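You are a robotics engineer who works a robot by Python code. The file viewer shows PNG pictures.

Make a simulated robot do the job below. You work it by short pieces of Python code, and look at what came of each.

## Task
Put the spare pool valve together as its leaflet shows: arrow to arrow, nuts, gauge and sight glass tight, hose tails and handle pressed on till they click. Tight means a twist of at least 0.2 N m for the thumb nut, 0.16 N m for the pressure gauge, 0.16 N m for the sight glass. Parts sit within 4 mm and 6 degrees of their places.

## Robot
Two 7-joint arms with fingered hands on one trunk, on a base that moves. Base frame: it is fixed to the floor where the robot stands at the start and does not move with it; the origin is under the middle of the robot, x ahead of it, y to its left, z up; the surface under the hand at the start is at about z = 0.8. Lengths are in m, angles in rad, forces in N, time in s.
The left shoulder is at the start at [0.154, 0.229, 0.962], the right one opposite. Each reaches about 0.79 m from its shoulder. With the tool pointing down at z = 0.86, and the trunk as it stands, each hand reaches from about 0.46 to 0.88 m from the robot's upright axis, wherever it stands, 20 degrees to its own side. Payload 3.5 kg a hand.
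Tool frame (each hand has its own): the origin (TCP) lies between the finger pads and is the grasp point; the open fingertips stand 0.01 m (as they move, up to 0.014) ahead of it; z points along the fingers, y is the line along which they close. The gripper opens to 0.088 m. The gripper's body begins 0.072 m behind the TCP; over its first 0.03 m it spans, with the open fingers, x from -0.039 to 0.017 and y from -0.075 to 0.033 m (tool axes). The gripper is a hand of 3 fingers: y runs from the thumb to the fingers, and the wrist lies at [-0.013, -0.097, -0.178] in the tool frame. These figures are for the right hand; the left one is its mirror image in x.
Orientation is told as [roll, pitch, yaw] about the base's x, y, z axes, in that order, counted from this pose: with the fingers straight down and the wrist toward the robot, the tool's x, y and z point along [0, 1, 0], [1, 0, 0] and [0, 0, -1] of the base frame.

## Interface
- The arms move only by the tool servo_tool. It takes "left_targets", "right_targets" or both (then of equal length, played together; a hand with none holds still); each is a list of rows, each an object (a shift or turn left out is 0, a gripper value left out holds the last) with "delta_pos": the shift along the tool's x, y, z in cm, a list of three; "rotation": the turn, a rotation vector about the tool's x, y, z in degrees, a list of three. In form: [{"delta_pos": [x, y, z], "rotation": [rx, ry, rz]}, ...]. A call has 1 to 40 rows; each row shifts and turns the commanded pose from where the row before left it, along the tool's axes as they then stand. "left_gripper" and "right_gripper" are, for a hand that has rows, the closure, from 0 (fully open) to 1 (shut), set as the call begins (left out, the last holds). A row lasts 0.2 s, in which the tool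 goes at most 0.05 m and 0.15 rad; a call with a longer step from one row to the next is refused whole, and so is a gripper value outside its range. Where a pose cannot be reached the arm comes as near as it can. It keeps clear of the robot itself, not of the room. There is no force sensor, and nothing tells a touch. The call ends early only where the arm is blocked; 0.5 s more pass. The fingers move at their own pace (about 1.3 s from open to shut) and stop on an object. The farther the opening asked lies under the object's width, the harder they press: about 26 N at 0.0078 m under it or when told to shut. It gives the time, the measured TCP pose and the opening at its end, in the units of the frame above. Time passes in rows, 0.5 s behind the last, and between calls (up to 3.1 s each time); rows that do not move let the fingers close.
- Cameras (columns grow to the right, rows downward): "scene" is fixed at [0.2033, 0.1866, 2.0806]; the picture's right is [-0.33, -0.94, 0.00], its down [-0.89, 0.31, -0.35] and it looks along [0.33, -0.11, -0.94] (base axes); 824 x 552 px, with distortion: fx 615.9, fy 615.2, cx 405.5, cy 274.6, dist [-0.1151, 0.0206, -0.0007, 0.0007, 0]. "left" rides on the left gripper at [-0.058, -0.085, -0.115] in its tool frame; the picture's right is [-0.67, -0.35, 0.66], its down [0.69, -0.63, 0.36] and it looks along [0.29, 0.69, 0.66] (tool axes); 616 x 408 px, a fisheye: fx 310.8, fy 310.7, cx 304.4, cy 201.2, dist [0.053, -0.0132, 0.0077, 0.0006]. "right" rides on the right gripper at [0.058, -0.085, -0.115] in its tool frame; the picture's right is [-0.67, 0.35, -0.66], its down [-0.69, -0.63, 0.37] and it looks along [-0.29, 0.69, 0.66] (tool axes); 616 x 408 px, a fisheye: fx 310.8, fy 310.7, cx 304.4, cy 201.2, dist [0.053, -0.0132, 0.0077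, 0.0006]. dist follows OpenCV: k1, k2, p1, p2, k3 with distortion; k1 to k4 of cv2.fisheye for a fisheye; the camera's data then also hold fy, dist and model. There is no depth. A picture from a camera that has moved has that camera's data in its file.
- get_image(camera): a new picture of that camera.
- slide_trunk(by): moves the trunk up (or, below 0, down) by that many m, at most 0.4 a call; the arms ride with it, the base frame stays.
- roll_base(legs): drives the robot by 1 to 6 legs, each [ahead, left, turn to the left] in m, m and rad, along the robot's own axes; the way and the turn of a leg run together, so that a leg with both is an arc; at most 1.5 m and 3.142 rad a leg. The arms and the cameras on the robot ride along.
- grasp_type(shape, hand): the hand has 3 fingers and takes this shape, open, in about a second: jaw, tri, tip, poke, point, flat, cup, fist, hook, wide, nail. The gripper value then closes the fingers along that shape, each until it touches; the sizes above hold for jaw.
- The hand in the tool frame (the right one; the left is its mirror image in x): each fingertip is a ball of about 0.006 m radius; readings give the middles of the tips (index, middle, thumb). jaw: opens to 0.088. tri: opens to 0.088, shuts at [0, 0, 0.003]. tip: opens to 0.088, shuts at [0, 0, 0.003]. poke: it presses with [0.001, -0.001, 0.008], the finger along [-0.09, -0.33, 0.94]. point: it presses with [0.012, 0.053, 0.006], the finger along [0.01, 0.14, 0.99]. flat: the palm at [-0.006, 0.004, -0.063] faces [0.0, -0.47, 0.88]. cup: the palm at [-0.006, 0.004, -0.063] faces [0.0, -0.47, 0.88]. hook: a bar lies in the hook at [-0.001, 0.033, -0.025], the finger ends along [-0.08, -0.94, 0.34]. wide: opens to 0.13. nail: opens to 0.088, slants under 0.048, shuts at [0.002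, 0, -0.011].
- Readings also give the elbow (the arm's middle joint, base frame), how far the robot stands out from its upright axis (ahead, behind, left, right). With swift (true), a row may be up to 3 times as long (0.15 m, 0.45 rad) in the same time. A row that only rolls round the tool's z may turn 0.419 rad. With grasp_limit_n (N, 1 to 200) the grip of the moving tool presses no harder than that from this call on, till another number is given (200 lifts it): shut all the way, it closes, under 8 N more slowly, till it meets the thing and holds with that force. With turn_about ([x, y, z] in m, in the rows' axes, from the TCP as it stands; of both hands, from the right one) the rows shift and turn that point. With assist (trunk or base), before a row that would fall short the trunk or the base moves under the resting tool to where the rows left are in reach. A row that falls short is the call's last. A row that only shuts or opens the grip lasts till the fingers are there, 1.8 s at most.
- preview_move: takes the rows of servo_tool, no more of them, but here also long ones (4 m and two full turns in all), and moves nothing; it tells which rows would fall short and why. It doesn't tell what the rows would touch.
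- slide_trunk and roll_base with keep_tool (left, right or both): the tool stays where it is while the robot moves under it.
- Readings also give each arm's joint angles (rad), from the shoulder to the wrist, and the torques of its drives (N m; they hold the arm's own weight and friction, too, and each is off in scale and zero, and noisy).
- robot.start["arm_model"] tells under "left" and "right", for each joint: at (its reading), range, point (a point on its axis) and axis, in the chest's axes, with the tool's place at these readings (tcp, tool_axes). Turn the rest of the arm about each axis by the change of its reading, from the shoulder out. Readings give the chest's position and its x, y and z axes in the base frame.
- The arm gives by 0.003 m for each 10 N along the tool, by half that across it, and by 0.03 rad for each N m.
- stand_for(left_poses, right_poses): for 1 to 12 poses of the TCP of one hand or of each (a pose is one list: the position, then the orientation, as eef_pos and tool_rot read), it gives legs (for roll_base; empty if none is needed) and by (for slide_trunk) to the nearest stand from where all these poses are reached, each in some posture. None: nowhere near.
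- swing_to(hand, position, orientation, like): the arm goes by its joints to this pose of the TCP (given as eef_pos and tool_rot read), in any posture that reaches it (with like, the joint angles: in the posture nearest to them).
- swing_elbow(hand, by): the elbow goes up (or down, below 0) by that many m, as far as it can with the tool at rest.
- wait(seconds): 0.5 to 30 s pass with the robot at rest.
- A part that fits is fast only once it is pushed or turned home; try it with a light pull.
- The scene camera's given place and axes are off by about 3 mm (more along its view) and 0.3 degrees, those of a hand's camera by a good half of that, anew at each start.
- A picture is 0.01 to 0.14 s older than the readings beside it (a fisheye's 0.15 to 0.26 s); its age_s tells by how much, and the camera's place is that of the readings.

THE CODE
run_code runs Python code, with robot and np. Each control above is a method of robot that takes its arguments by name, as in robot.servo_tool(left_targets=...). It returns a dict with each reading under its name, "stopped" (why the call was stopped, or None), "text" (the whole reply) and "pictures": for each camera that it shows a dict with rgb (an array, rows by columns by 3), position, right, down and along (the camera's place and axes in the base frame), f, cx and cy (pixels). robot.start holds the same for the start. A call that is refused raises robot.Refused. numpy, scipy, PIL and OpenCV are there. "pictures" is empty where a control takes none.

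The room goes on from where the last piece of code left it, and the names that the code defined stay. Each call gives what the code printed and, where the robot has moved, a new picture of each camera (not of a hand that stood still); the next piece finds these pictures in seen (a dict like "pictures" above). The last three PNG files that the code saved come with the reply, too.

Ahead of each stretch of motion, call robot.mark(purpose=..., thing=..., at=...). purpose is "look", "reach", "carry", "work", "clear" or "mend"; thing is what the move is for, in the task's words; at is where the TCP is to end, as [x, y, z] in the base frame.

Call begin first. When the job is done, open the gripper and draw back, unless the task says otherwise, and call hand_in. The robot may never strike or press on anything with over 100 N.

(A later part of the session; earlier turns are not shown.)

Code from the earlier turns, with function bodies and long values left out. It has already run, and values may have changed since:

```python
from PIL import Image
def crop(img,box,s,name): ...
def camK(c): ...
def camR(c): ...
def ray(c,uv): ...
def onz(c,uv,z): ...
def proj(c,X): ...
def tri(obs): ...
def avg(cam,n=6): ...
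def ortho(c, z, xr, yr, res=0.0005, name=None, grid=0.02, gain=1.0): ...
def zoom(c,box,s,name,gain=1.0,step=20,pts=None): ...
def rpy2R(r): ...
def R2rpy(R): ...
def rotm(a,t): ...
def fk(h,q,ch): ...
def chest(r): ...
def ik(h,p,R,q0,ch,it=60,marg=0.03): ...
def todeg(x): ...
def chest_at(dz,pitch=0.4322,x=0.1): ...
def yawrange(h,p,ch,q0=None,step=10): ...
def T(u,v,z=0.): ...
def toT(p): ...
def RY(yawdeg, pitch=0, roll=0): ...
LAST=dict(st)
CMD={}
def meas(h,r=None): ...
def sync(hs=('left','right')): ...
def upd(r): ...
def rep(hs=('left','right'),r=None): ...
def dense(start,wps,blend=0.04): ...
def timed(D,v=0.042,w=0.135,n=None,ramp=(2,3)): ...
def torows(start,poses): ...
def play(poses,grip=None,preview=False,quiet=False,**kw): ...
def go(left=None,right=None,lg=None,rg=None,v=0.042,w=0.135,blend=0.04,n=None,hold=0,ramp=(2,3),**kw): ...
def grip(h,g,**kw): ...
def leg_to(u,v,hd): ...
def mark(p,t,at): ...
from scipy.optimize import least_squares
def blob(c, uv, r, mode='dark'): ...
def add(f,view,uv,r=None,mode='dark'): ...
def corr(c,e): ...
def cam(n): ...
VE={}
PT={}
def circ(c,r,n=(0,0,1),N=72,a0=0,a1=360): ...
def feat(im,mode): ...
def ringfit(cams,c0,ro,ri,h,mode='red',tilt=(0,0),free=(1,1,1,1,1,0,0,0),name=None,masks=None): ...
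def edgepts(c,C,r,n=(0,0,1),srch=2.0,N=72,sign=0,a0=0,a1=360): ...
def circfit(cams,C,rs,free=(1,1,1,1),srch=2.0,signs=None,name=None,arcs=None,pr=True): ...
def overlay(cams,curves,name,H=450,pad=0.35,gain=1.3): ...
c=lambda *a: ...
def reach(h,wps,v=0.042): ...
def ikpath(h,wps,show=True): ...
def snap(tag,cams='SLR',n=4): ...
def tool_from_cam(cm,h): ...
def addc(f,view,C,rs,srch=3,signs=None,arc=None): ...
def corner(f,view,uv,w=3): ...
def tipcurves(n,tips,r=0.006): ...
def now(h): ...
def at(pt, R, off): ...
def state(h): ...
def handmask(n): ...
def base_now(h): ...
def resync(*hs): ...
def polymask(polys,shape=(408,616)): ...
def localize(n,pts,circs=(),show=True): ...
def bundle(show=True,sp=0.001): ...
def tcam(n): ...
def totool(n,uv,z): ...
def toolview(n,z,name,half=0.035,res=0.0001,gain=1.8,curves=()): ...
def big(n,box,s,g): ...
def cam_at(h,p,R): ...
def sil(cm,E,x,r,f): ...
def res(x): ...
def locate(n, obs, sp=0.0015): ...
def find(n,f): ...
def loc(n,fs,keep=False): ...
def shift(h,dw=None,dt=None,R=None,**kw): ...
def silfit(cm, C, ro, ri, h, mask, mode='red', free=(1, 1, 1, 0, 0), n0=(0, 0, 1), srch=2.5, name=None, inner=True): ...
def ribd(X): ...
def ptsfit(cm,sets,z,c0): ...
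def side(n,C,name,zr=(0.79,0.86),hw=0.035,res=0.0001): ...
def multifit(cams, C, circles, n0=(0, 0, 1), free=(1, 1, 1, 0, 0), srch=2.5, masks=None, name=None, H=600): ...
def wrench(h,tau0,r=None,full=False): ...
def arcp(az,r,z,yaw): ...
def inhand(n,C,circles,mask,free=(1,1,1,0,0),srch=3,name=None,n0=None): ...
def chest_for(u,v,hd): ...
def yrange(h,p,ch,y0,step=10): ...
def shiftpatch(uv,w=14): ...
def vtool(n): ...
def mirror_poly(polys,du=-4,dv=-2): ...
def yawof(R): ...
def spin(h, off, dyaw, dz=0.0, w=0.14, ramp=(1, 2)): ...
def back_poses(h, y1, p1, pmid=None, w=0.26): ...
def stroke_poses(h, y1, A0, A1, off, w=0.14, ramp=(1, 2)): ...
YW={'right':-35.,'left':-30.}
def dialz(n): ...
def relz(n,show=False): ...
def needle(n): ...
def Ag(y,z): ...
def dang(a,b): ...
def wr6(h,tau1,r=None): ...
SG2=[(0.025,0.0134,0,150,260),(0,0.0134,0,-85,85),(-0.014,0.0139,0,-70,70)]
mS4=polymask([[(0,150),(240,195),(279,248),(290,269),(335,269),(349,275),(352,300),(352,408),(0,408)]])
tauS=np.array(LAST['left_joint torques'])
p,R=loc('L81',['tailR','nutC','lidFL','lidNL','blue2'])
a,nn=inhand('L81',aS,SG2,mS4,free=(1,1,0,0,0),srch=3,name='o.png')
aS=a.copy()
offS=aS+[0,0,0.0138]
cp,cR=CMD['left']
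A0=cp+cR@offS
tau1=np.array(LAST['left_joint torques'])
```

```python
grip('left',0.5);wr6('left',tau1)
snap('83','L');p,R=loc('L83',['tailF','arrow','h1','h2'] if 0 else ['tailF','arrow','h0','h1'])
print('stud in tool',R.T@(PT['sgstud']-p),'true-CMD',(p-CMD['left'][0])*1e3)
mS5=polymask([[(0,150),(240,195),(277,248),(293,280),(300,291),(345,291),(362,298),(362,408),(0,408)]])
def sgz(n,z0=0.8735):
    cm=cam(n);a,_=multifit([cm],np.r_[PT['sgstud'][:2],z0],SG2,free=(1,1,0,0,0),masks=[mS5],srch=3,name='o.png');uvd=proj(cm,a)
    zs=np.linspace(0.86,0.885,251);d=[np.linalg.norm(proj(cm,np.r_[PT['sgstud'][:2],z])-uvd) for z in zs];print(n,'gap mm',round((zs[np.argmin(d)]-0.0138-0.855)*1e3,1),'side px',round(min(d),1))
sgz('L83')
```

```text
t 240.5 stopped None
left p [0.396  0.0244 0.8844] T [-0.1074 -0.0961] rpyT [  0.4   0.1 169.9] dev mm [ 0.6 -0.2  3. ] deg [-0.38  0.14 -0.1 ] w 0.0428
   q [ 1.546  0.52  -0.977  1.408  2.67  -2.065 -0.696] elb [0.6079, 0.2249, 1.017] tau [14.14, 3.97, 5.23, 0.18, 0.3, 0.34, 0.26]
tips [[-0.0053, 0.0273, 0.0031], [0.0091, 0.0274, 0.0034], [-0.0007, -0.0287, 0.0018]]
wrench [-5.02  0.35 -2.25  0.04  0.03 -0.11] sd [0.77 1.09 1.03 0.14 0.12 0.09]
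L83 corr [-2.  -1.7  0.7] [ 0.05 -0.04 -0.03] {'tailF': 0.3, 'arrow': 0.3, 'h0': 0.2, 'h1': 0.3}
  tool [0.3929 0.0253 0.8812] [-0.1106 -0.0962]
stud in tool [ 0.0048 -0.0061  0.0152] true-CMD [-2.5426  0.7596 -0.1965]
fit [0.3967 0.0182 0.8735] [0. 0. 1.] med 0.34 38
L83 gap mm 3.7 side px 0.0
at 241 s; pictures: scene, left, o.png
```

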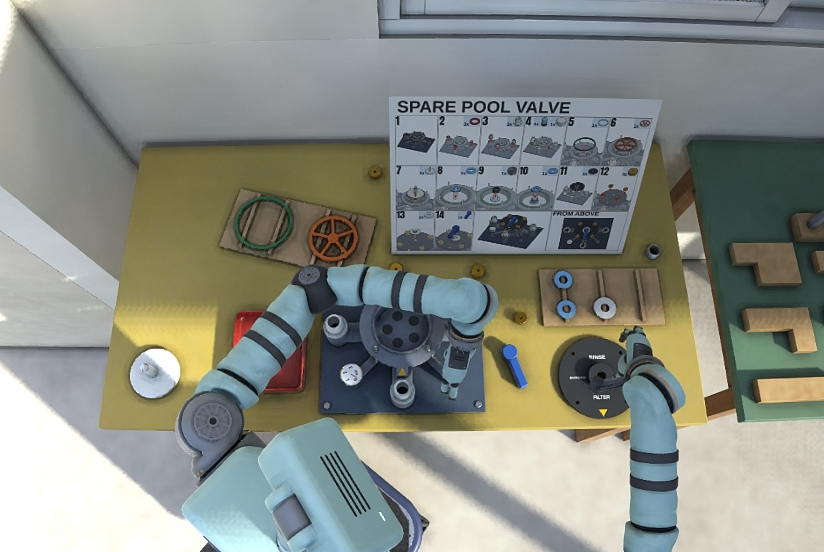

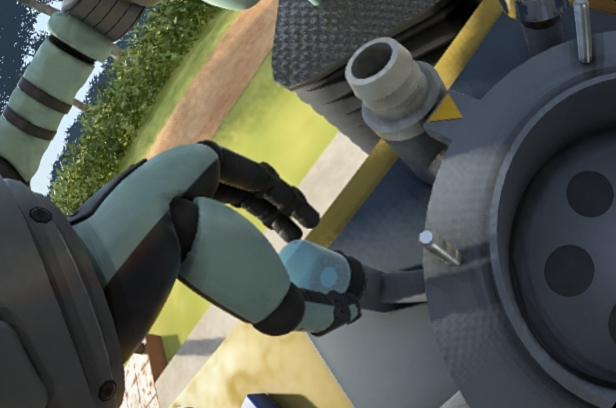

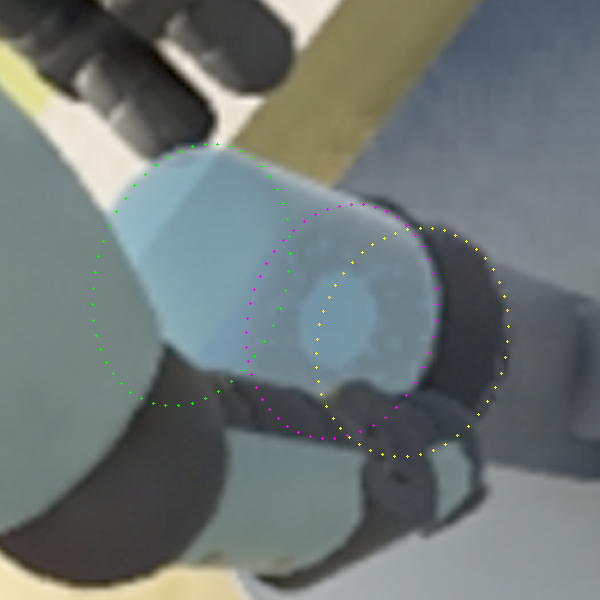

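```python
os_=np.array([0.002,-0.002,0]);SH=np.array([0.3956,0.0183]);SL=np.array([0.3984,0.0173]);offlo=np.array([-0.0025,0.0008,-0.0002])
def As(y,z):
    f=(-20-y)/170;return np.r_[SH*(1-f)+SL*f,z]
zs_=0.8800;k=84
for i in range(4):
    play({'left':back_poses('left',-18,at(As(-18,zs_),RY(-18),os_),As(-100,zs_))},quiet=True)
    r=play({'left':[CMD['left']]},{'left':1},grasp_limit_n=10,quiet=True);f0=np.array(r['left_fingertips'])
    r=play({'left':stroke_poses('left',-192,As(-18,zs_),As(-192,zs_-0.0007),os_)},quiet=True);zs_-=0.0007
    tau1=np.array(LAST['left_joint torques']);print('tips',f0[:,:2].round(4).tolist(),np.array(r['left_fingertips'])[:,:2].round(4).tolist(),'dev',(meas('left')[0]-CMD['left'][0])*1e3)
    if r['stopped']:break
    play({'left':[CMD['left']]},{'left':0.5},quiet=True);x_=wr6('left',tau1)
    n_='L%d'%k;snap(str(k),'L');k+=1;p,R=loc(n_,['tailF','arrow','h0','h1'])
    e_=p-CMD['left'][0]-offlo;print('drift',e_*1e3);CMD['left']=(CMD['left'][0]+0.7*e_,CMD['left'][1])
    sgz(n_)
    if abs(x_[5])>0.25 or np.linalg.norm(x_[:2])>10:break
```

```text
tips [[-0.0052, 0.0129], [0.0092, 0.0136], [-0.0009, -0.0194]] [[-0.0045, 0.0136], [0.0088, 0.0167], [0.0001, -0.0172]] dev [1.1657 0.371  2.6   ]
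wrench [ 4.25 -3.43  1.24 -0.    0.01 -0.04] sd [0.76 1.11 1.03 0.14 0.12 0.09]
L84 corr [-1.7 -1.3  0.5] [ 0.04 -0.04 -0.02] {'tailF': 0.3, 'arrow': 0.4, 'h0': 0.2, 'h1': 0.3}
  tool [0.3974 0.02   0.88  ] [-0.1046 -0.0999]
drift [ 2.1271 -0.8614  0.8815]
fit [0.3971 0.0182 0.8735] [0. 0. 1.] med 0.3 58
L84 gap mm 3.2 side px 0.0
tips [[-0.0054, 0.0144], [0.0086, 0.016], [-0.0003, -0.0171]] [[-0.0043, 0.014], [0.0085, 0.015], [-0.0014, -0.0182]] dev [ 0.2657 -0.729   2.2   ]
wrench [-1.24 -2.69 -1.14  0.01 -0.15 -0.06] sd [0.76 1.11 1.02 0.14 0.12 0.09]
L85 corr [-1.4 -1.5 -0.1] [ 0.07 -0.03  0.01] {'tailF': 0.3, 'arrow': 0.3, 'h0': 0.2, 'h1': 0.3}
  tool [0.3941 0.0196 0.8786] [-0.1076 -0.1012]
drift [-1.1088 -1.1798  0.2272]
fit [0.3974 0.0182 0.8735] [0. 0. 1.] med 0.48 56
L85 gap mm 2.8 side px 0.1
tips [[-0.0047, 0.016], [0.0082, 0.0156], [-0.0005, -0.0164]] [[-0.0049, 0.0142], [0.0104, 0.015], [-0.0009, -0.0165]] dev [-0.3343 -0.429   4.6   ]
wrench [ 0.08  2.77  0.95 -0.11 -0.08 -0.02] sd [0.76 1.1  1.02 0.14 0.12 0.09]
L86 corr [-0.6 -0.8  0.7] [ 0.06 -0.03  0.03] {'tailF': 0.3, 'arrow': 0.3, 'h0': 0.2, 'h1': 0.3}
  tool [0.396  0.0212 0.8792] [-0.1064 -0.0991]
drift [0.7227 0.3994 1.4523]
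fit [0.3981 0.0181 0.8735] [0. 0. 1.] med 0.26 46
L86 gap mm 2.0 side px 0.3
tips [[-0.0052, 0.0153], [0.0095, 0.0165], [-0.0003, -0.018]] [[-0.0056, 0.0144], [0.0086, 0.015], [-0.0004, -0.0176]] dev [-0.5343  0.271   3.9   ]
wrench [-0.57 -1.77  2.04  0.01 -0.01 -0.1 ] sd [0.75 1.1  1.02 0.14 0.12 0.09]
L87 corr [-1.7 -1.5  0.4] [ 0.06 -0.04 -0.01] {'tailF': 0.3, 'arrow': 0.4, 'h0': 0.2, 'h1': 0.4}
  tool [0.3951 0.0209 0.8781] [-0.1071 -0.0997]
drift [-0.1836  0.0787  1.0543]
fit [0.3985 0.0181 0.8735] [0. 0. 1.] med 0.2 42
L87 gap mm 1.6 side px 0.5
at 287 s; pictures: scene, left, o.png
```

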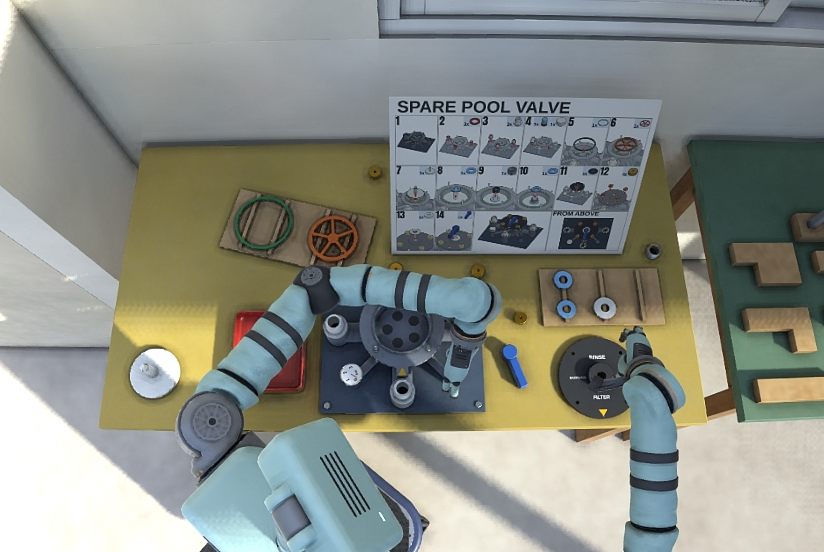

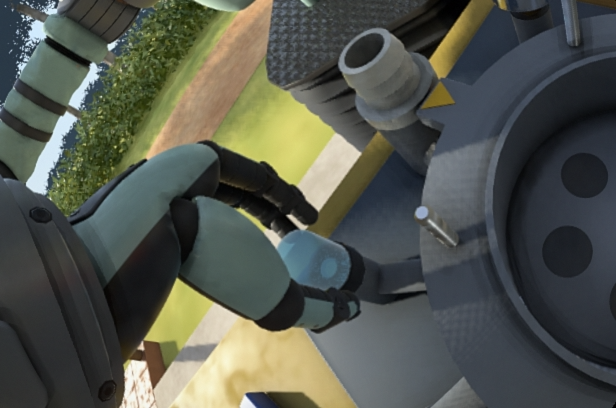

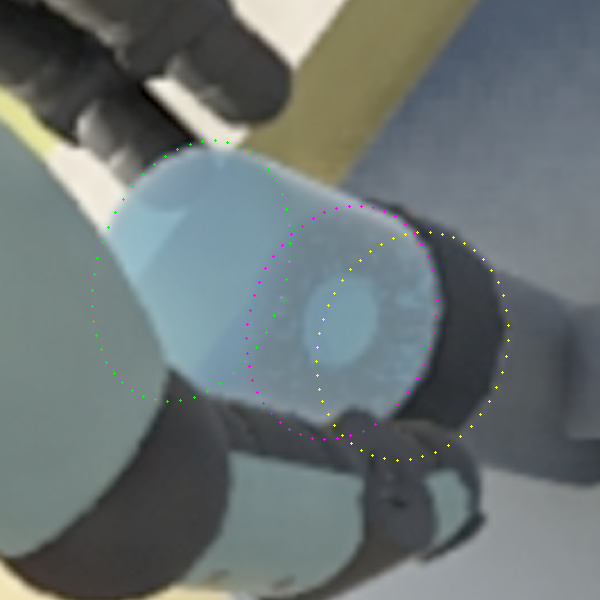

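```python
LOG=[]
def upd(r):
    for k,v in r.items():
        if k!='pictures': LAST[k]=v
    LOG.append({k:v for k,v in r.items() if k not in('pictures','text')});return r
def st(h):
    p,R=meas(h);print('yaw',round(YW[h]),'tau',LAST[h+'_joint torques'],'dev',((p-CMD[h][0])*1e3).round(1),'tips',(np.array(LAST[h+'_fingertips'])[:,:2]*1e3).round(1).tolist())
play({'left':back_poses('left',-18,at(As(-18,zs_),RY(-18),os_),As(-100,zs_))},quiet=True)
play({'left':[CMD['left']]},{'left':1},grasp_limit_n=10,quiet=True);st('left')
for y_ in(-105,-192):
    y0=YW['left'];r=play({'left':stroke_poses('left',y_,As(y0,zs_),As(y_,zs_-0.0003),os_,ramp=(1,1))},quiet=True);zs_-=0.0003;st('left')
    if LAST['left_joint torques'][6]<0.03:break
tau1=np.array(LAST['left_joint torques'])
```

```text
yaw -18 tau [13.03, 4.23, 5.08, -1.38, -0.25, -0.04, 0.26] dev [1.1 1.2 2.8] tips [[-6.1, 15.0], [9.0, 15.0], [-0.2, -17.9]]
yaw -105 tau [12.02, 3.66, 5.49, 0.56, 0.25, 0.72, 0.31] dev [1.  1.2 2.5] tips [[-5.6, 13.5], [10.2, 15.6], [-0.2, -17.9]]
yaw -192 tau [15.04, 4.18, 4.78, -0.06, 0.49, 0.09, 0.33] dev [0.2 1.1 2.5] tips [[-4.1, 13.6], [8.9, 15.8], [-1.2, -17.4]]
at 298 s; pictures: scene, left
```

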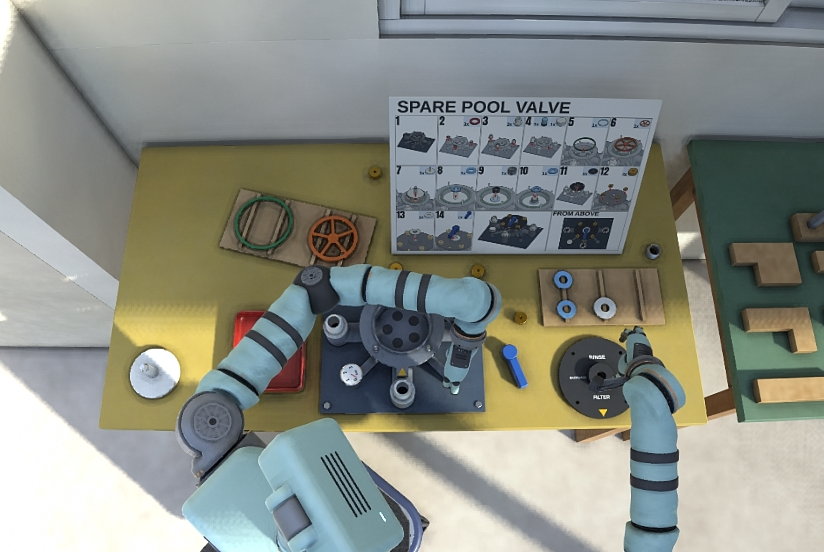

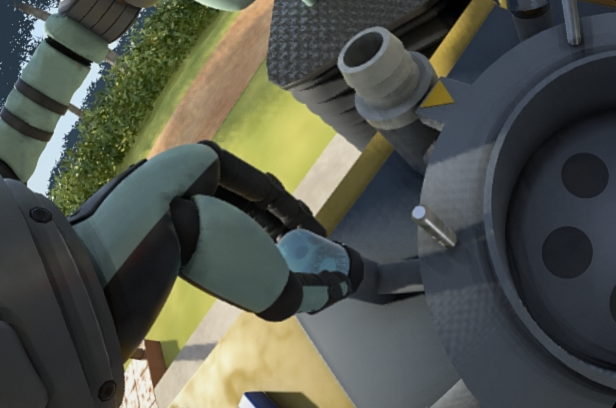

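```python
play({'left':[CMD['left']]},{'left':0.5},quiet=True);x_=wr6('left',tau1)
snap('88','L');p,R=loc('L88',['tailF','arrow','h0','h1']);e_=p-CMD['left'][0]-offlo;print('drift',e_*1e3);CMD['left']=(CMD['left'][0]+0.7*e_,CMD['left'][1]);sgz('L88')
FREE={'left':[([1.253,1.103,-0.684,0.915,1.501,-1.216,0.532],[13.63,9.3,3.79,0.42,-0.03,0.45,0.28]),([1.182,1.086,-0.691,0.93,1.45,-1.14,0.538],[12.99,9.32,3.8,-0.08,-0.03,0.44,0.25]),([1.182,1.086,-0.691,0.93,1.452,-1.14,0.538],[12.63,9.28,3.92,0.17,-0.11,0.5,0.21]),([1.937,0.579,-1.405,1.969,1.93,-2.197,2.889],[12.87,4.03,5.08,-2.41,-0.27,-0.12,0.24]),([1.923,0.553,-1.421,1.957,1.894,-2.19,2.899],[12.19,4.78,4.94,-1.76,-0.39,-0.11,0.27]),([1.546,0.52,-0.977,1.408,2.67,-2.065,-0.696],[14.14,3.97,5.23,0.18,0.3,0.34,0.26]),(LOG[0]['left_joint angles'],LOG[0]['left_joint torques']),(LAST['left_joint angles'],LAST['left_joint torques'])],
'right':[([1.665,0.122,-1.018,1.41,2.639,-2.051,-0.604],[14.55,3.15,8.87,1.16,0.31,0.26,-0.04]),([1.656,0.126,-1.021,1.401,2.635,-2.058,-0.618],[14.39,3.19,8.81,1.23,0.32,0.28,-0.04]),([2.047,0.157,-1.422,1.93,1.831,-2.082,2.838],[11.62,4.4,8.71,-0.52,-0.39,-0.27,-0.05]),([1.646,0.112,-1.038,1.36,2.625,-2.058,-0.654],[14.23,2.83,8.39,0.99,0.2,0.2,0.0]),([2.077,0.15,-1.435,1.944,1.843,-2.07,2.869],[11.18,5.13,8.77,-0.52,-0.42,-0.33,-0.06]),([1.655,0.115,-1.051,1.363,2.627,-2.04,-0.67],[13.88,2.99,8.73,1.29,0.21,0.27,-0.03]),([2.108,0.143,-1.454,1.936,1.871,-2.058,2.915],[11.48,5.34,8.41,-0.67,-0.38,-0.34,-0.01]),([1.677,0.099,-1.072,1.323,2.69,-2.096,-0.73],[14.8,2.75,8.13,1.42,0.19,0.25,0.0]),([1.716,0.38,-1.246,2.1,1.41,-1.548,1.529],[12.5,2.84,9.09,0.25,-0.33,0.04,-0.08]),([1.538,1.152,-0.873,1.482,1.792,-1.477,0.77],[15.16,5.36,8.96,0.03,-0.11,0.22,-0.01])]}
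FREE={h:[(q,t_,chest(LAST)) for q,t_ in v_] for h,v_ in FREE.items()}
FREE['left'].append((robot.start['left_joint angles'],robot.start['left_joint torques'],chest(robot.start)));FREE['right'].append((robot.start['right_joint angles'],robot.start['right_joint torques'],chest(robot.start)))
SG7=np.array([.4,.35,.3,.25,.08,.07,.03])
def greg(h,q,ch):
    p,R,pts,ax=fk(h,q,ch);g=np.array([0,0,9.81]);sx=1 if h=='right' else -1
    def col(pt,j0):return np.array([ax[j]@np.cross(pt-pts[j],g) if j<j0 else 0 for j in range(7)])
    hc=p+R@np.array([0,-0.05,-0.10])
    cols=[col((pts[1]+pts[3])/2,3),col(pts[3],4),col((pts[3]+pts[5])/2,5),col(pts[5],6),col(hc,7)]+[ax@np.cross(R[:,i]*(sx if i==0 else 1),g) for i in range(3)]
    return np.array(cols).T
GM={}
def gfit():
    rows=[];y=[]
    for k_,h in enumerate(('left','right')):
        for q,t_,ch in FREE[h]:
            Z=np.zeros((7,14));Z[:,7*k_:7*k_+7]=np.eye(7);rows.append((np.c_[greg(h,q,ch),Z],k_));y.append(np.array(t_))
    def res(x):return np.r_[np.concatenate([((A[:,:8]@x[:8])*(1+x[22+7*k_:29+7*k_])+A[:,8:]@x[8:22]-t_)/SG7 for (A,k_),t_ in zip(rows,y)]),(x[:5]-1)/2,x[5:8]/0.05,x[8:22]/np.tile(SG7*4,2),x[22:]/0.06]
    s=least_squares(res,np.r_[np.ones(5),np.zeros(31)]);GM['x']=s.x;print(s.x[:8].round(3),'rms',np.sqrt((s.fun[:-36].reshape(-1,7)**2).mean(0)).round(2))
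def gtau(h,r=None):
    r=r or LAST;x=GM['x'];k_=int(h=='right');return (greg(h,r[h+'_joint angles'],chest(r))@x[:8])*(1+x[22+7*k_:29+7*k_])+x[8+7*k_:15+7*k_]
def wr(h,r=None,off=None):
    r=r or LAST;p,R,pts,ax=fk(h,r[h+'_joint angles'],chest(r));p=p+(R@np.array(off) if off is not None else 0);J=np.vstack([np.cross(ax,p-pts).T,ax.T])
    dt=np.array(r[h+'_joint torques'])-gtau(h,r);w=1/(SG7*1.2);M=np.vstack([J.T*w[:,None],np.diag([1/30,1/30,1/30,1/.12,1/.12,1/1.])])
    x=np.linalg.lstsq(M,np.r_[dt*w,np.zeros(6)],rcond=None)[0];sd=np.sqrt(np.diag(np.linalg.inv(M.T@M)));print('  F',x[:3].round(1),'M',x[3:].round(2),'sdMz %.2f'%sd[5]);return x
gfit()
for r in LOG:wr('left',r)
```

```text
wrench [ 1.43  2.14  1.38  0.04 -0.02 -0.03] sd [0.75 1.1  1.02 0.14 0.12 0.09]
L88 corr [-1.2 -2.3  1.3] [ 0.01  0.04 -0.03] {'tailF': 4.7, 'arrow': 0.9, 'h0': 0.4, 'h1': 0.2}
Traceback (most recent call last):
  File "code27", line 17, in locate
    p,R=vtool(n);print('  tool',p,toT(p)[:2]);return p,R
        ~~~~~^^^
  File "code83", line 6, in vtool
    return tool_from_cam(c2,h)
  File "code14", line 7, in tool_from_cam
    c0=robot.start['pictures'][h];p0,R0_=meas(h,st)
                                         ~~~~^^^^^^
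  File "code8", line 10, in meas
    r=r or LAST; return np.array(r[h+'_eef_pos']),rpy2R(r[h+'_tool_rot'])
                                 ~^^^^^^^^^^^^^^
TypeError: 'function' object is not subscriptable
at 299 s; pictures: scene, left
```

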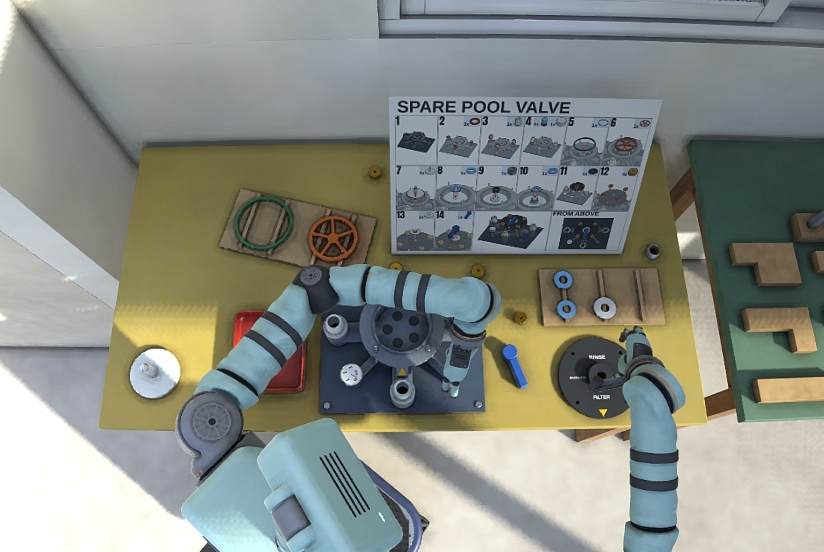

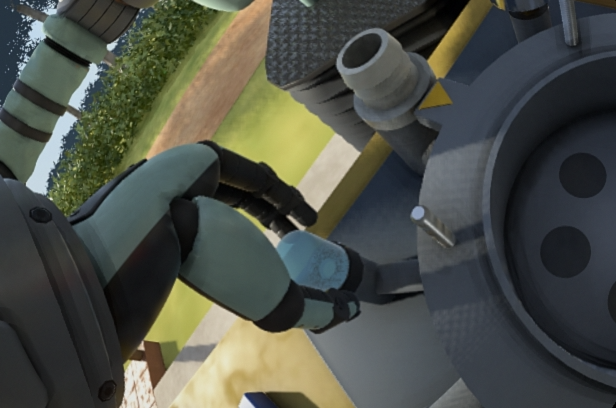

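```python
stat=st;st=robot.start
import types,dis
used=set()
for k_,f_ in list(globals().items()):
    if isinstance(f_,types.FunctionType) and f_.__globals__ is globals():
        def walk(co):
            for ins in dis.get_instructions(co):
                if ins.opname=='LOAD_GLOBAL':used.add(ins.argval)
            for c_ in co.co_consts:
                if isinstance(c_,types.CodeType):walk(c_)
        walk(f_.__code__)
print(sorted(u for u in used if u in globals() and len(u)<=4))
VE.pop('L88');p,R=loc('L88',['arrow','h0','h1']);p,R=loc('L88',['tailF','arrow','h0','h1']);e_=p-CMD['left'][0]-offlo;print('drift',e_*1e3);CMD['left']=(CMD['left'][0]+0.7*e_,CMD['left'][1]);sgz('L88')
FREE={'left':[([1.253,1.103,-0.684,0.915,1.501,-1.216,0.532],[13.63,9.3,3.79,0.42,-0.03,0.45,0.28]),([1.182,1.086,-0.691,0.93,1.45,-1.14,0.538],[12.99,9.32,3.8,-0.08,-0.03,0.44,0.25]),([1.182,1.086,-0.691,0.93,1.452,-1.14,0.538],[12.63,9.28,3.92,0.17,-0.11,0.5,0.21]),([1.937,0.579,-1.405,1.969,1.93,-2.197,2.889],[12.87,4.03,5.08,-2.41,-0.27,-0.12,0.24]),([1.923,0.553,-1.421,1.957,1.894,-2.19,2.899],[12.19,4.78,4.94,-1.76,-0.39,-0.11,0.27]),([1.546,0.52,-0.977,1.408,2.67,-2.065,-0.696],[14.14,3.97,5.23,0.18,0.3,0.34,0.26]),(LOG[0]['left_joint angles'],LOG[0]['left_joint torques']),(LAST['left_joint angles'],LAST['left_joint torques'])],
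'right':[([1.665,0.122,-1.018,1.41,2.639,-2.051,-0.604],[14.55,3.15,8.87,1.16,0.31,0.26,-0.04]),([1.656,0.126,-1.021,1.401,2.635,-2.058,-0.618],[14.39,3.19,8.81,1.23,0.32,0.28,-0.04]),([2.047,0.157,-1.422,1.93,1.831,-2.082,2.838],[11.62,4.4,8.71,-0.52,-0.39,-0.27,-0.05]),([1.646,0.112,-1.038,1.36,2.625,-2.058,-0.654],[14.23,2.83,8.39,0.99,0.2,0.2,0.0]),([2.077,0.15,-1.435,1.944,1.843,-2.07,2.869],[11.18,5.13,8.77,-0.52,-0.42,-0.33,-0.06]),([1.655,0.115,-1.051,1.363,2.627,-2.04,-0.67],[13.88,2.99,8.73,1.29,0.21,0.27,-0.03]),([2.108,0.143,-1.454,1.936,1.871,-2.058,2.915],[11.48,5.34,8.41,-0.67,-0.38,-0.34,-0.01]),([1.677,0.099,-1.072,1.323,2.69,-2.096,-0.73],[14.8,2.75,8.13,1.42,0.19,0.25,0.0]),([1.716,0.38,-1.246,2.1,1.41,-1.548,1.529],[12.5,2.84,9.09,0.25,-0.33,0.04,-0.08]),([1.538,1.152,-0.873,1.482,1.792,-1.477,0.77],[15.16,5.36,8.96,0.03,-0.11,0.22,-0.01])]}
FREE={h:[(q,t_,chest(LAST)) for q,t_ in v_] for h,v_ in FREE.items()}
FREE['left'].append((robot.start['left_joint angles'],robot.start['left_joint torques'],chest(robot.start)));FREE['right'].append((robot.start['right_joint angles'],robot.start['right_joint torques'],chest(robot.start)))
SG7=np.array([.4,.35,.3,.25,.08,.07,.03])
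def greg(h,q,ch):
    p,R,pts,ax=fk(h,q,ch);g=np.array([0,0,9.81]);sx=1 if h=='right' else -1
    def col(pt,j0):return np.array([ax[j]@np.cross(pt-pts[j],g) if j<j0 else 0 for j in range(7)])
    hc=p+R@np.array([0,-0.05,-0.10])
    cols=[col((pts[1]+pts[3])/2,3),col(pts[3],4),col((pts[3]+pts[5])/2,5),col(pts[5],6),col(hc,7)]+[ax@np.cross(R[:,i]*(sx if i==0 else 1),g) for i in range(3)]
    return np.array(cols).T
GM={}
def gfit():
    rows=[];y=[]
    for k_,h in enumerate(('left','right')):
        for q,t_,ch in FREE[h]:
            Z=np.zeros((7,14));Z[:,7*k_:7*k_+7]=np.eye(7);rows.append((np.c_[greg(h,q,ch),Z],k_));y.append(np.array(t_))
    def res(x):return np.r_[np.concatenate([((A[:,:8]@x[:8])*(1+x[22+7*k_:29+7*k_])+A[:,8:]@x[8:22]-t_)/SG7 for (A,k_),t_ in zip(rows,y)]),(x[:5]-1)/2,x[5:8]/0.05,x[8:22]/np.tile(SG7*4,2),x[22:]/0.06]
    s=least_squares(res,np.r_[np.ones(5),np.zeros(31)]);GM['x']=s.x;print(s.x[:8].round(3),'rms',np.sqrt((s.fun[:-36].reshape(-1,7)**2).mean(0)).round(2))
def gtau(h,r=None):
    r=r or LAST;x=GM['x'];k_=int(h=='right');return (greg(h,r[h+'_joint angles'],chest(r))@x[:8])*(1+x[22+7*k_:29+7*k_])+x[8+7*k_:15+7*k_]
def wr(h,r=None,off=None):
    r=r or LAST;p,R,pts,ax=fk(h,r[h+'_joint angles'],chest(r));p=p+(R@np.array(off) if off is not None else 0);J=np.vstack([np.cross(ax,p-pts).T,ax.T])
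    dt=np.array(r[h+'_joint torques'])-gtau(h,r);w=1/(SG7*1.2);M=np.vstack([J.T*w[:,None],np.diag([1/30,1/30,1/30,1/.12,1/.12,1/1.])])
    x=np.linalg.lstsq(M,np.r_[dt*w,np.zeros(6)],rcond=None)[0];sd=np.sqrt(np.diag(np.linalg.inv(M.T@M)));print('  F',x[:3].round(1),'M',x[3:].round(2),'sdMz %.2f'%sd[5]);return x
gfit()
for r in LOG:wr('left',r)
p,R,pts,ax=fk('left',LAST['left_joint angles'],chest(LAST));print(R.T@ax[6],R.T@(pts[6]-p))
```

```text
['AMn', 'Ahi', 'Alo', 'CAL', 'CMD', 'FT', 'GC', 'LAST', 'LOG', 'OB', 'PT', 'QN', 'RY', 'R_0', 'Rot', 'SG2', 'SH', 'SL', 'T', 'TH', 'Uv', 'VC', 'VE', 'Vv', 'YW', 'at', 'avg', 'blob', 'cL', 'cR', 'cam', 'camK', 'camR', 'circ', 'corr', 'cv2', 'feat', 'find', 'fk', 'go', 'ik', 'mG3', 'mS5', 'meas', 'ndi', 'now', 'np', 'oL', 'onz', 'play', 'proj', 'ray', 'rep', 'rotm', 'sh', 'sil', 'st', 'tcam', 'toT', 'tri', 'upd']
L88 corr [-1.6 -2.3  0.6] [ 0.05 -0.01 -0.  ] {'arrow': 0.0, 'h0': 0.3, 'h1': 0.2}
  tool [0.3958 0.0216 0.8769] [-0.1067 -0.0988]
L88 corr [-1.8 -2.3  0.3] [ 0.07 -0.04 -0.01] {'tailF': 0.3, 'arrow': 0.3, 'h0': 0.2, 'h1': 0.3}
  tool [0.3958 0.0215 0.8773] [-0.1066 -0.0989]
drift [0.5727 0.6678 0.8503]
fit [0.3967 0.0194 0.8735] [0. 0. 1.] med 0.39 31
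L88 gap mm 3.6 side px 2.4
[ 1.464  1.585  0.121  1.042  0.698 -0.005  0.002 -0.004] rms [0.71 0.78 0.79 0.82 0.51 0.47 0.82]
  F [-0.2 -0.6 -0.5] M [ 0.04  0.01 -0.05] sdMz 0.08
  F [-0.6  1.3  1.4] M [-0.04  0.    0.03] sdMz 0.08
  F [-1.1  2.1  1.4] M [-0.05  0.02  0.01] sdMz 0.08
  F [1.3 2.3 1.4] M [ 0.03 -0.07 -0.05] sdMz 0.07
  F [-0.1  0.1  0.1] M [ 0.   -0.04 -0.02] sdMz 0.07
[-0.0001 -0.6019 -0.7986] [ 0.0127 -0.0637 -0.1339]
at 299 s; pictures: o.png
```

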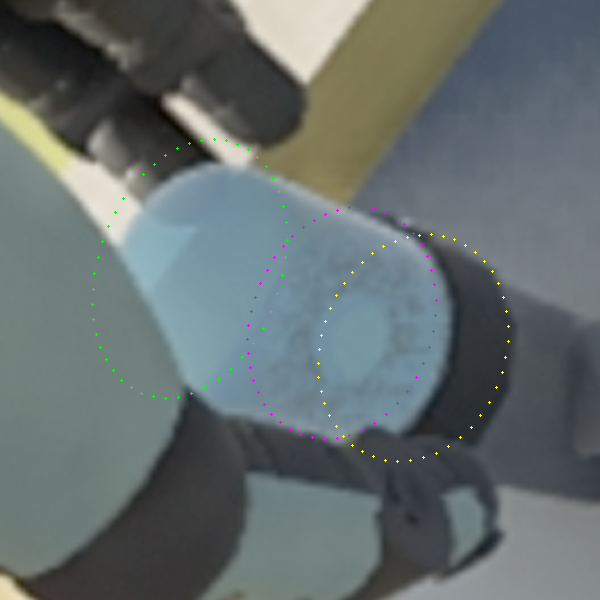

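```python
sgz('L88',0.8695)
play({'left':back_poses('left',-50,at(As(-50,zs_),RY(-50),os_),As(-120,zs_))},quiet=True);wr('left')
play({'left':[CMD['left']]},{'left':1},grasp_limit_n=13,quiet=True);stat('left');wr('left')
snap('89','L')
for dy in(40,25,20,20,20):
    y0=YW['left'];r=play({'left':stroke_poses('left',y0-dy,As(y0,zs_),As(y0-dy,zs_),os_,w=0.12,ramp=(0,1))},quiet=True);stat('left');x_=wr('left',off=os_)
    if x_[5]<-0.2 or np.linalg.norm(x_[:2])>12:break
snap('90','L')
Image.fromarray(np.hstack([big('L89',(270,215,400,325),6,1.3),big('L90',(270,215,400,325),6,1.3)])).save('z.png')
```

```text
fit [0.3963 0.0181 0.8695] [0. 0. 1.] med 0.25 43
L88 gap mm 0.2 side px 0.0
  F [-0.1  0.3  0.4] M [ 0.02 -0.05  0.04] sdMz 0.08
yaw -50 tau [11.84, 4.65, 4.64, -0.42, -0.06, -0.15, 0.16] dev [-1.2 -0.8  1.9] tips [[-4.8, 13.9], [9.2, 15.6], [-0.4, -17.1]]
  F [1.6 3.6 1.1] M [-0.04  0.03 -0.01] sdMz 0.08
yaw -90 tau [12.45, 5.15, 6.37, -1.43, -0.67, 0.19, 0.12] dev [-1.5  1.1  2.1] tips [[-4.8, 13.9], [10.5, 16.0], [-1.4, -17.5]]
  F [ 2.  -1.3  2.1] M [ 0.01  0.1  -0.15] sdMz 0.08
yaw -115 tau [13.22, 4.42, 6.23, -1.1, -0.41, 0.4, 0.07] dev [-1.2  2.5  2.7] tips [[-4.9, 12.4], [8.8, 15.2], [-2.1, -17.4]]
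  F [ 1.1 -1.8  1.5] M [ 0.01 -0.01 -0.15] sdMz 0.08
yaw -135 tau [14.35, 4.71, 6.46, -1.55, -0.57, 0.53, -0.05] dev [-1.3  1.4  2.2] tips [[-4.9, 12.4], [8.8, 15.2], [-2.7, -17.5]]
  F [ 1.5 -4.4  1.4] M [ 0.02 -0.01 -0.21] sdMz 0.08
at 308 s; pictures: scene, left, o.png, z.png
```

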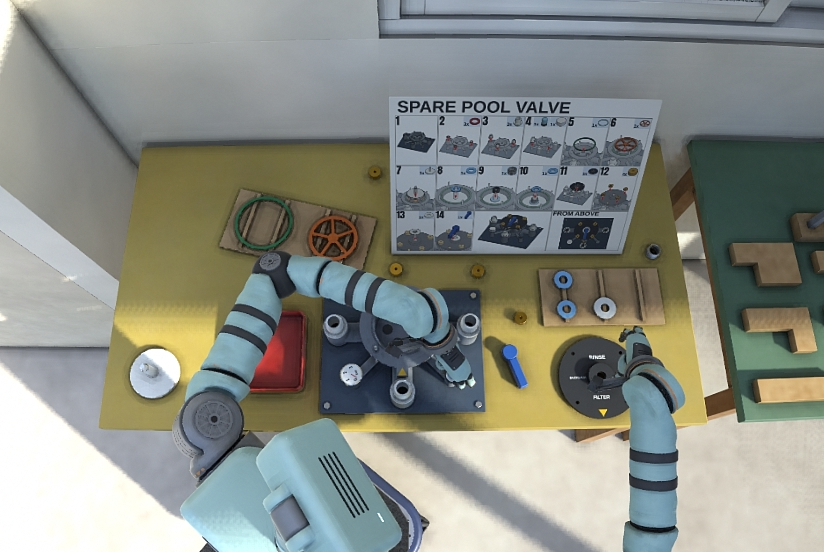

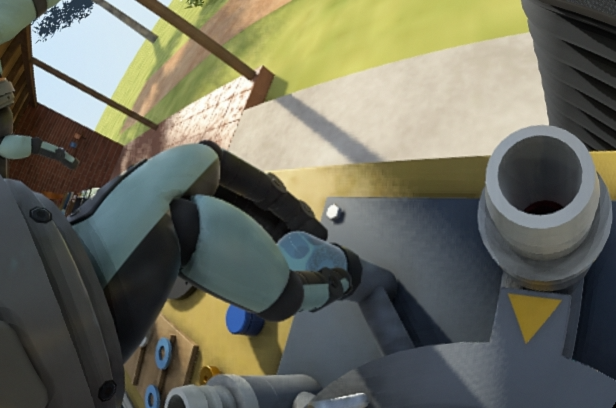

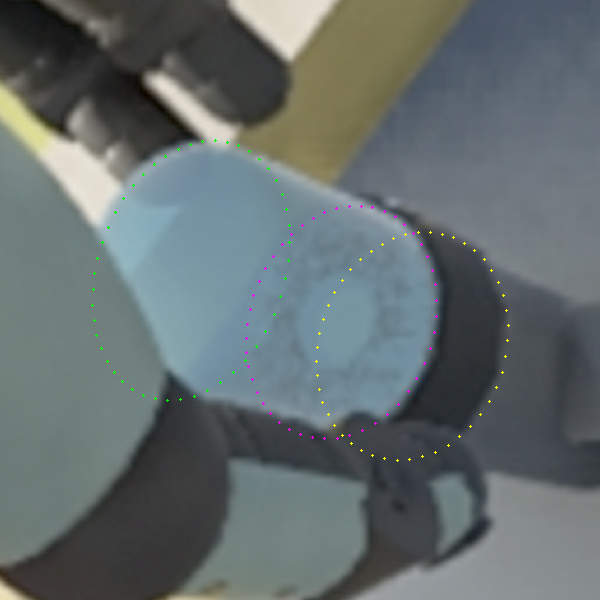

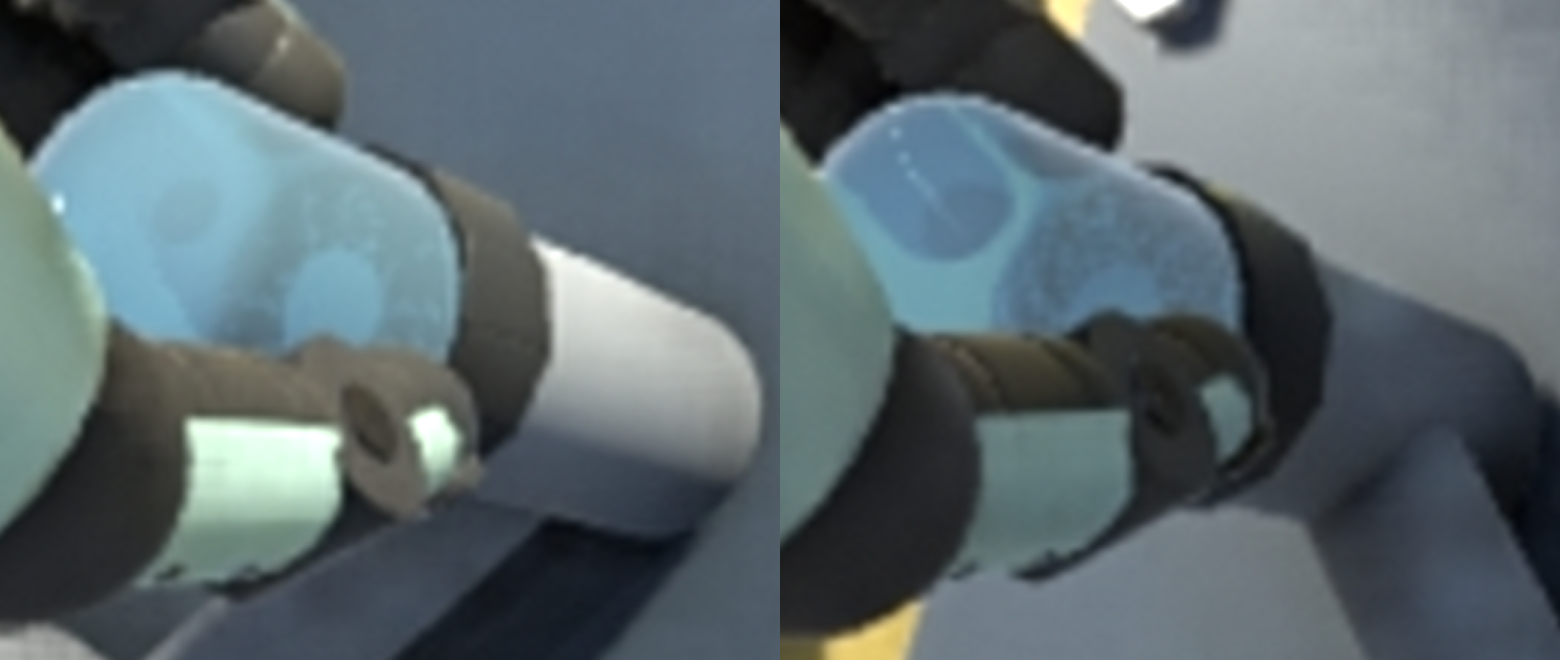

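```python
play({'left':[CMD['left']]},{'left':1},grasp_limit_n=22,quiet=True);stat('left');wr('left',off=os_)
snap('91','L')
for dy in(20,15):
    y0=YW['left'];r=play({'left':stroke_poses('left',y0-dy,As(y0,zs_),As(y0-dy,zs_),os_,w=0.09,ramp=(0,1))},quiet=True);stat('left');x_=wr('left',off=os_)
    if x_[5]<-0.33 or np.linalg.norm(x_[:2])>14:break
snap('92','L')
Image.fromarray(np.hstack([big('L91',(270,215,400,325),6,1.5),big('L92',(270,215,400,325),6,1.5)])).save('z.png')
```

```text
yaw -135 tau [14.05, 4.95, 7.09, -2.76, -1.0, 0.6, -0.09] dev [-1.   3.1  1.5] tips [[-4.9, 11.4], [9.8, 14.3], [-3.1, -15.7]]
  F [ 2.2 -7.6  0.9] M [ 0.06  0.06 -0.19] sdMz 0.08
yaw -155 tau [16.06, 3.82, 7.34, -1.66, -0.6, 1.01, -0.18] dev [0.2 2.2 2.7] tips [[-7.8, 10.2], [8.3, 14.9], [-4.3, -14.9]]
  F [-0.3 -8.7  2.3] M [ 0.02 -0.02 -0.24] sdMz 0.08
yaw -170 tau [17.46, 3.15, 8.24, -2.39, -0.85, 1.49, -0.33] dev [0.9 5.  3. ] tips [[-6.4, 7.6], [8.3, 14.9], [-3.6, -11.6]]
  F [ -1.9 -14.5   2.6] M [ 0.05 -0.01 -0.2 ] sdMz 0.08
at 312 s; pictures: scene, left, z.png
```

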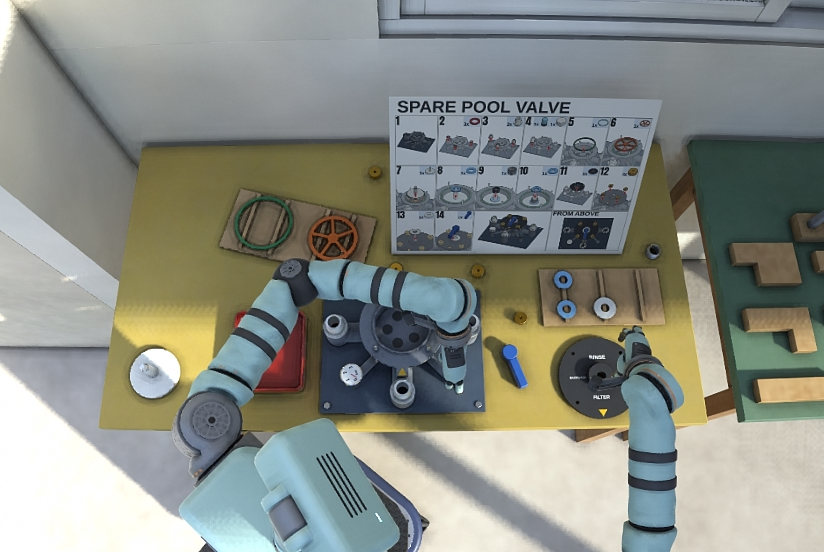

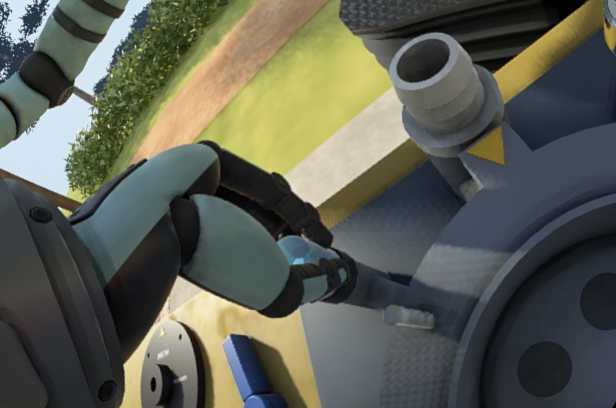

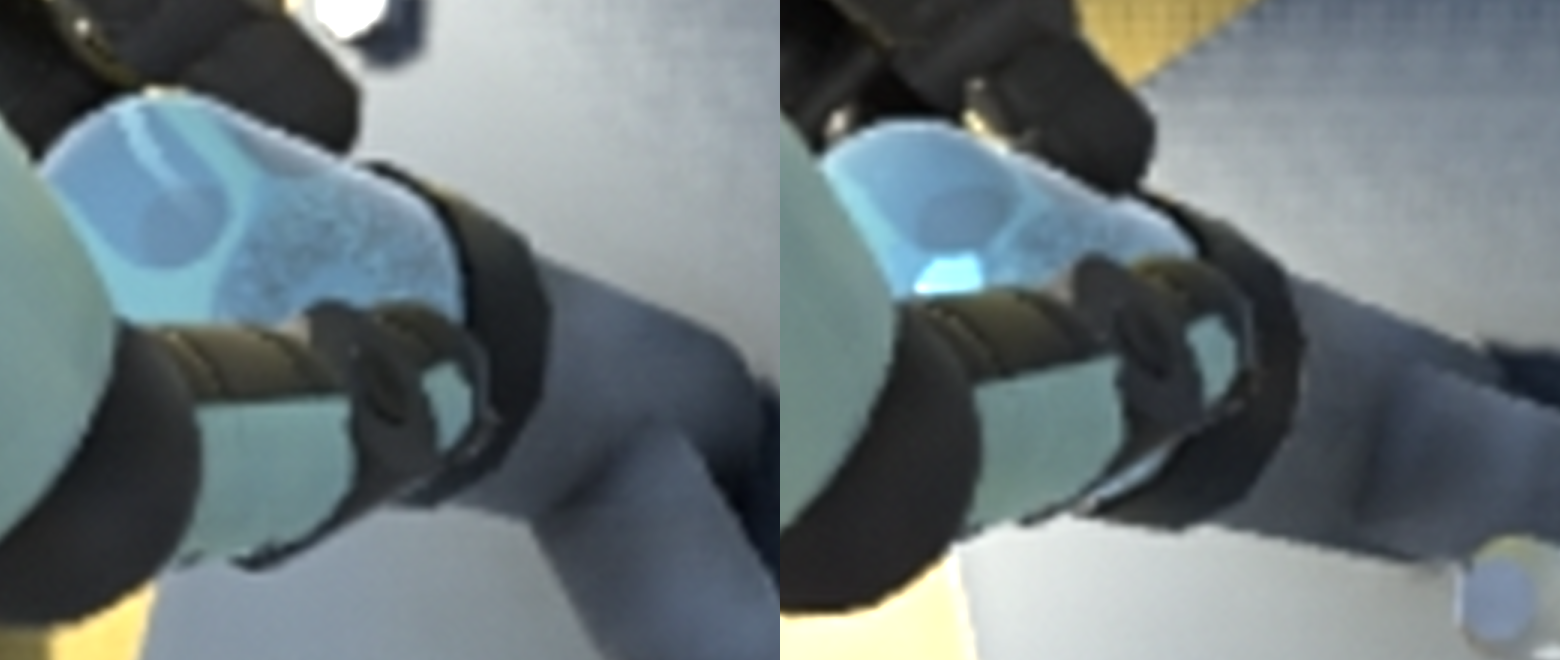

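```python
rA=dict(LAST);pA,RA=meas('left')
play({'left':[CMD['left']]},{'left':0.5},quiet=True);stat('left')
FREE['left'].append((LAST['left_joint angles'],LAST['left_joint torques'],chest(LAST)));gfit()
def wr(h,r=None,off=(0,0,0.003),sm=0.06,tau0=None):
    r=r or LAST;p,R,pts,ax=fk(h,r[h+'_joint angles'],chest(r));p=p+R@np.array(off);J=np.vstack([np.cross(ax,p-pts).T,ax.T])
    dt=np.array(r[h+'_joint torques'])-(gtau(h,r) if tau0 is None else tau0);w=1/(SG7*1.2);M=np.vstack([J.T*w[:,None],np.diag([1/30,1/30,1/30,1/sm,1/sm,1/1.])])
    s=np.linalg.lstsq(M,np.r_[dt*w,np.zeros(6)],rcond=None);x=s[0];sd=np.sqrt(np.diag(np.linalg.inv(M.T@M)));print('  F',x[:3].round(1),'Ftool',(R.T@x[:3]).round(1),'M',x[3:].round(2),'sdMz %.2f'%sd[5],'chi2',s[1].round(1));return x
for r in LOG[-9:]:
    tp=np.array(r['left_fingertips']);print(r['t'],r['left_grip_width'],end='');wr('left',r,off=(0.004,-0.002,0.003))
wr('left',rA,off=(0.006,-0.002,0.003),tau0=np.array(LAST['left_joint torques']))
snap('93','L');p,R=loc('L93',['tailF','arrow','h0','h1']);print('stud in tool',R.T@(PT['sgstud']-p),p-CMD['left'][0]);sgz('L93',0.869)
```

```text
yaw -170 tau [13.66, 4.35, 5.07, -0.35, 0.28, 0.37, 0.26] dev [-1.3  1.1  2.9] tips [[-5.3, 28.8], [8.7, 28.0], [1.1, -30.9]]
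[ 1.442  1.593  0.139  1.099  0.619 -0.004  0.006 -0.007] rms [0.7  0.78 0.79 0.81 0.5  0.48 0.81]
302.5 0.0435  F [-0.   0.4  0.5] Ftool [ 0.1 -0.4 -0.5] M [ 0.   -0.01  0.01] sdMz 0.06 chi2 [2.2]
304.0 0.0206  F [1.4 3.4 1.2] Ftool [ 2.6 -2.6 -1.2] M [-0.01  0.01  0.01] sdMz 0.06 chi2 [2.6]
305.7 0.0187  F [ 1.6 -1.3  2.1] Ftool [ 2.   0.8 -2.1] M [ 0.01  0.03 -0.11] sdMz 0.06 chi2 [3.8]
307.1 0.0189  F [ 1.1 -1.8  1.5] Ftool [ 2.   0.5 -1.5] M [ 0.   -0.   -0.15] sdMz 0.06 chi2 [0.2]
308.2 0.0189  F [ 1.4 -4.4  1.4] Ftool [ 4.5  0.7 -1.4] M [ 0.  -0.  -0.2] sdMz 0.06 chi2 [0.7]
308.9 0.017  F [ 2.  -7.3  0.9] Ftool [ 7.4  1.5 -0.9] M [ 0.02  0.02 -0.14] sdMz 0.06 chi2 [3.6]
310.4 0.016  F [-0.3 -8.4  2.3] Ftool [ 8.4  1.3 -2.2] M [ 0.01 -0.01 -0.22] sdMz 0.06 chi2 [1.3]
311.6 0.0159  F [ -1.9 -14.1   2.6] Ftool [14.3 -0.1 -2.4] M [ 0.01 -0.   -0.16] sdMz 0.05 chi2 [2.6]
313.0 0.0445  F [ 0.3  0.2 -0.2] Ftool [-0.3 -0.3  0.2] M [0.   0.01 0.02] sdMz 0.05 chi2 [0.4]
  F [ -2.3 -14.3   2.8] Ftool [14.5  0.3 -2.6] M [ 0.01 -0.02 -0.17] sdMz 0.05 chi2 [3.2]
L93 corr [ 1.1 -1.1  4. ] [ 0.01 -0.03  0.05] {'tailF': 0.3, 'arrow': 5.5, 'h0': 7.2, 'h1': 0.3}
  tool [0.393  0.0206 0.8724] [-0.109  -0.1007]
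stud in tool [ 0.002  -0.0033  0.0064] [-0.0034  0.0009 -0.0042]
fit [0.3987 0.0194 0.869 ] [0. 0. 1.] med 0.17 35
L93 gap mm -3.6 side px 0.3
at 313 s; pictures: scene, left, o.png
```

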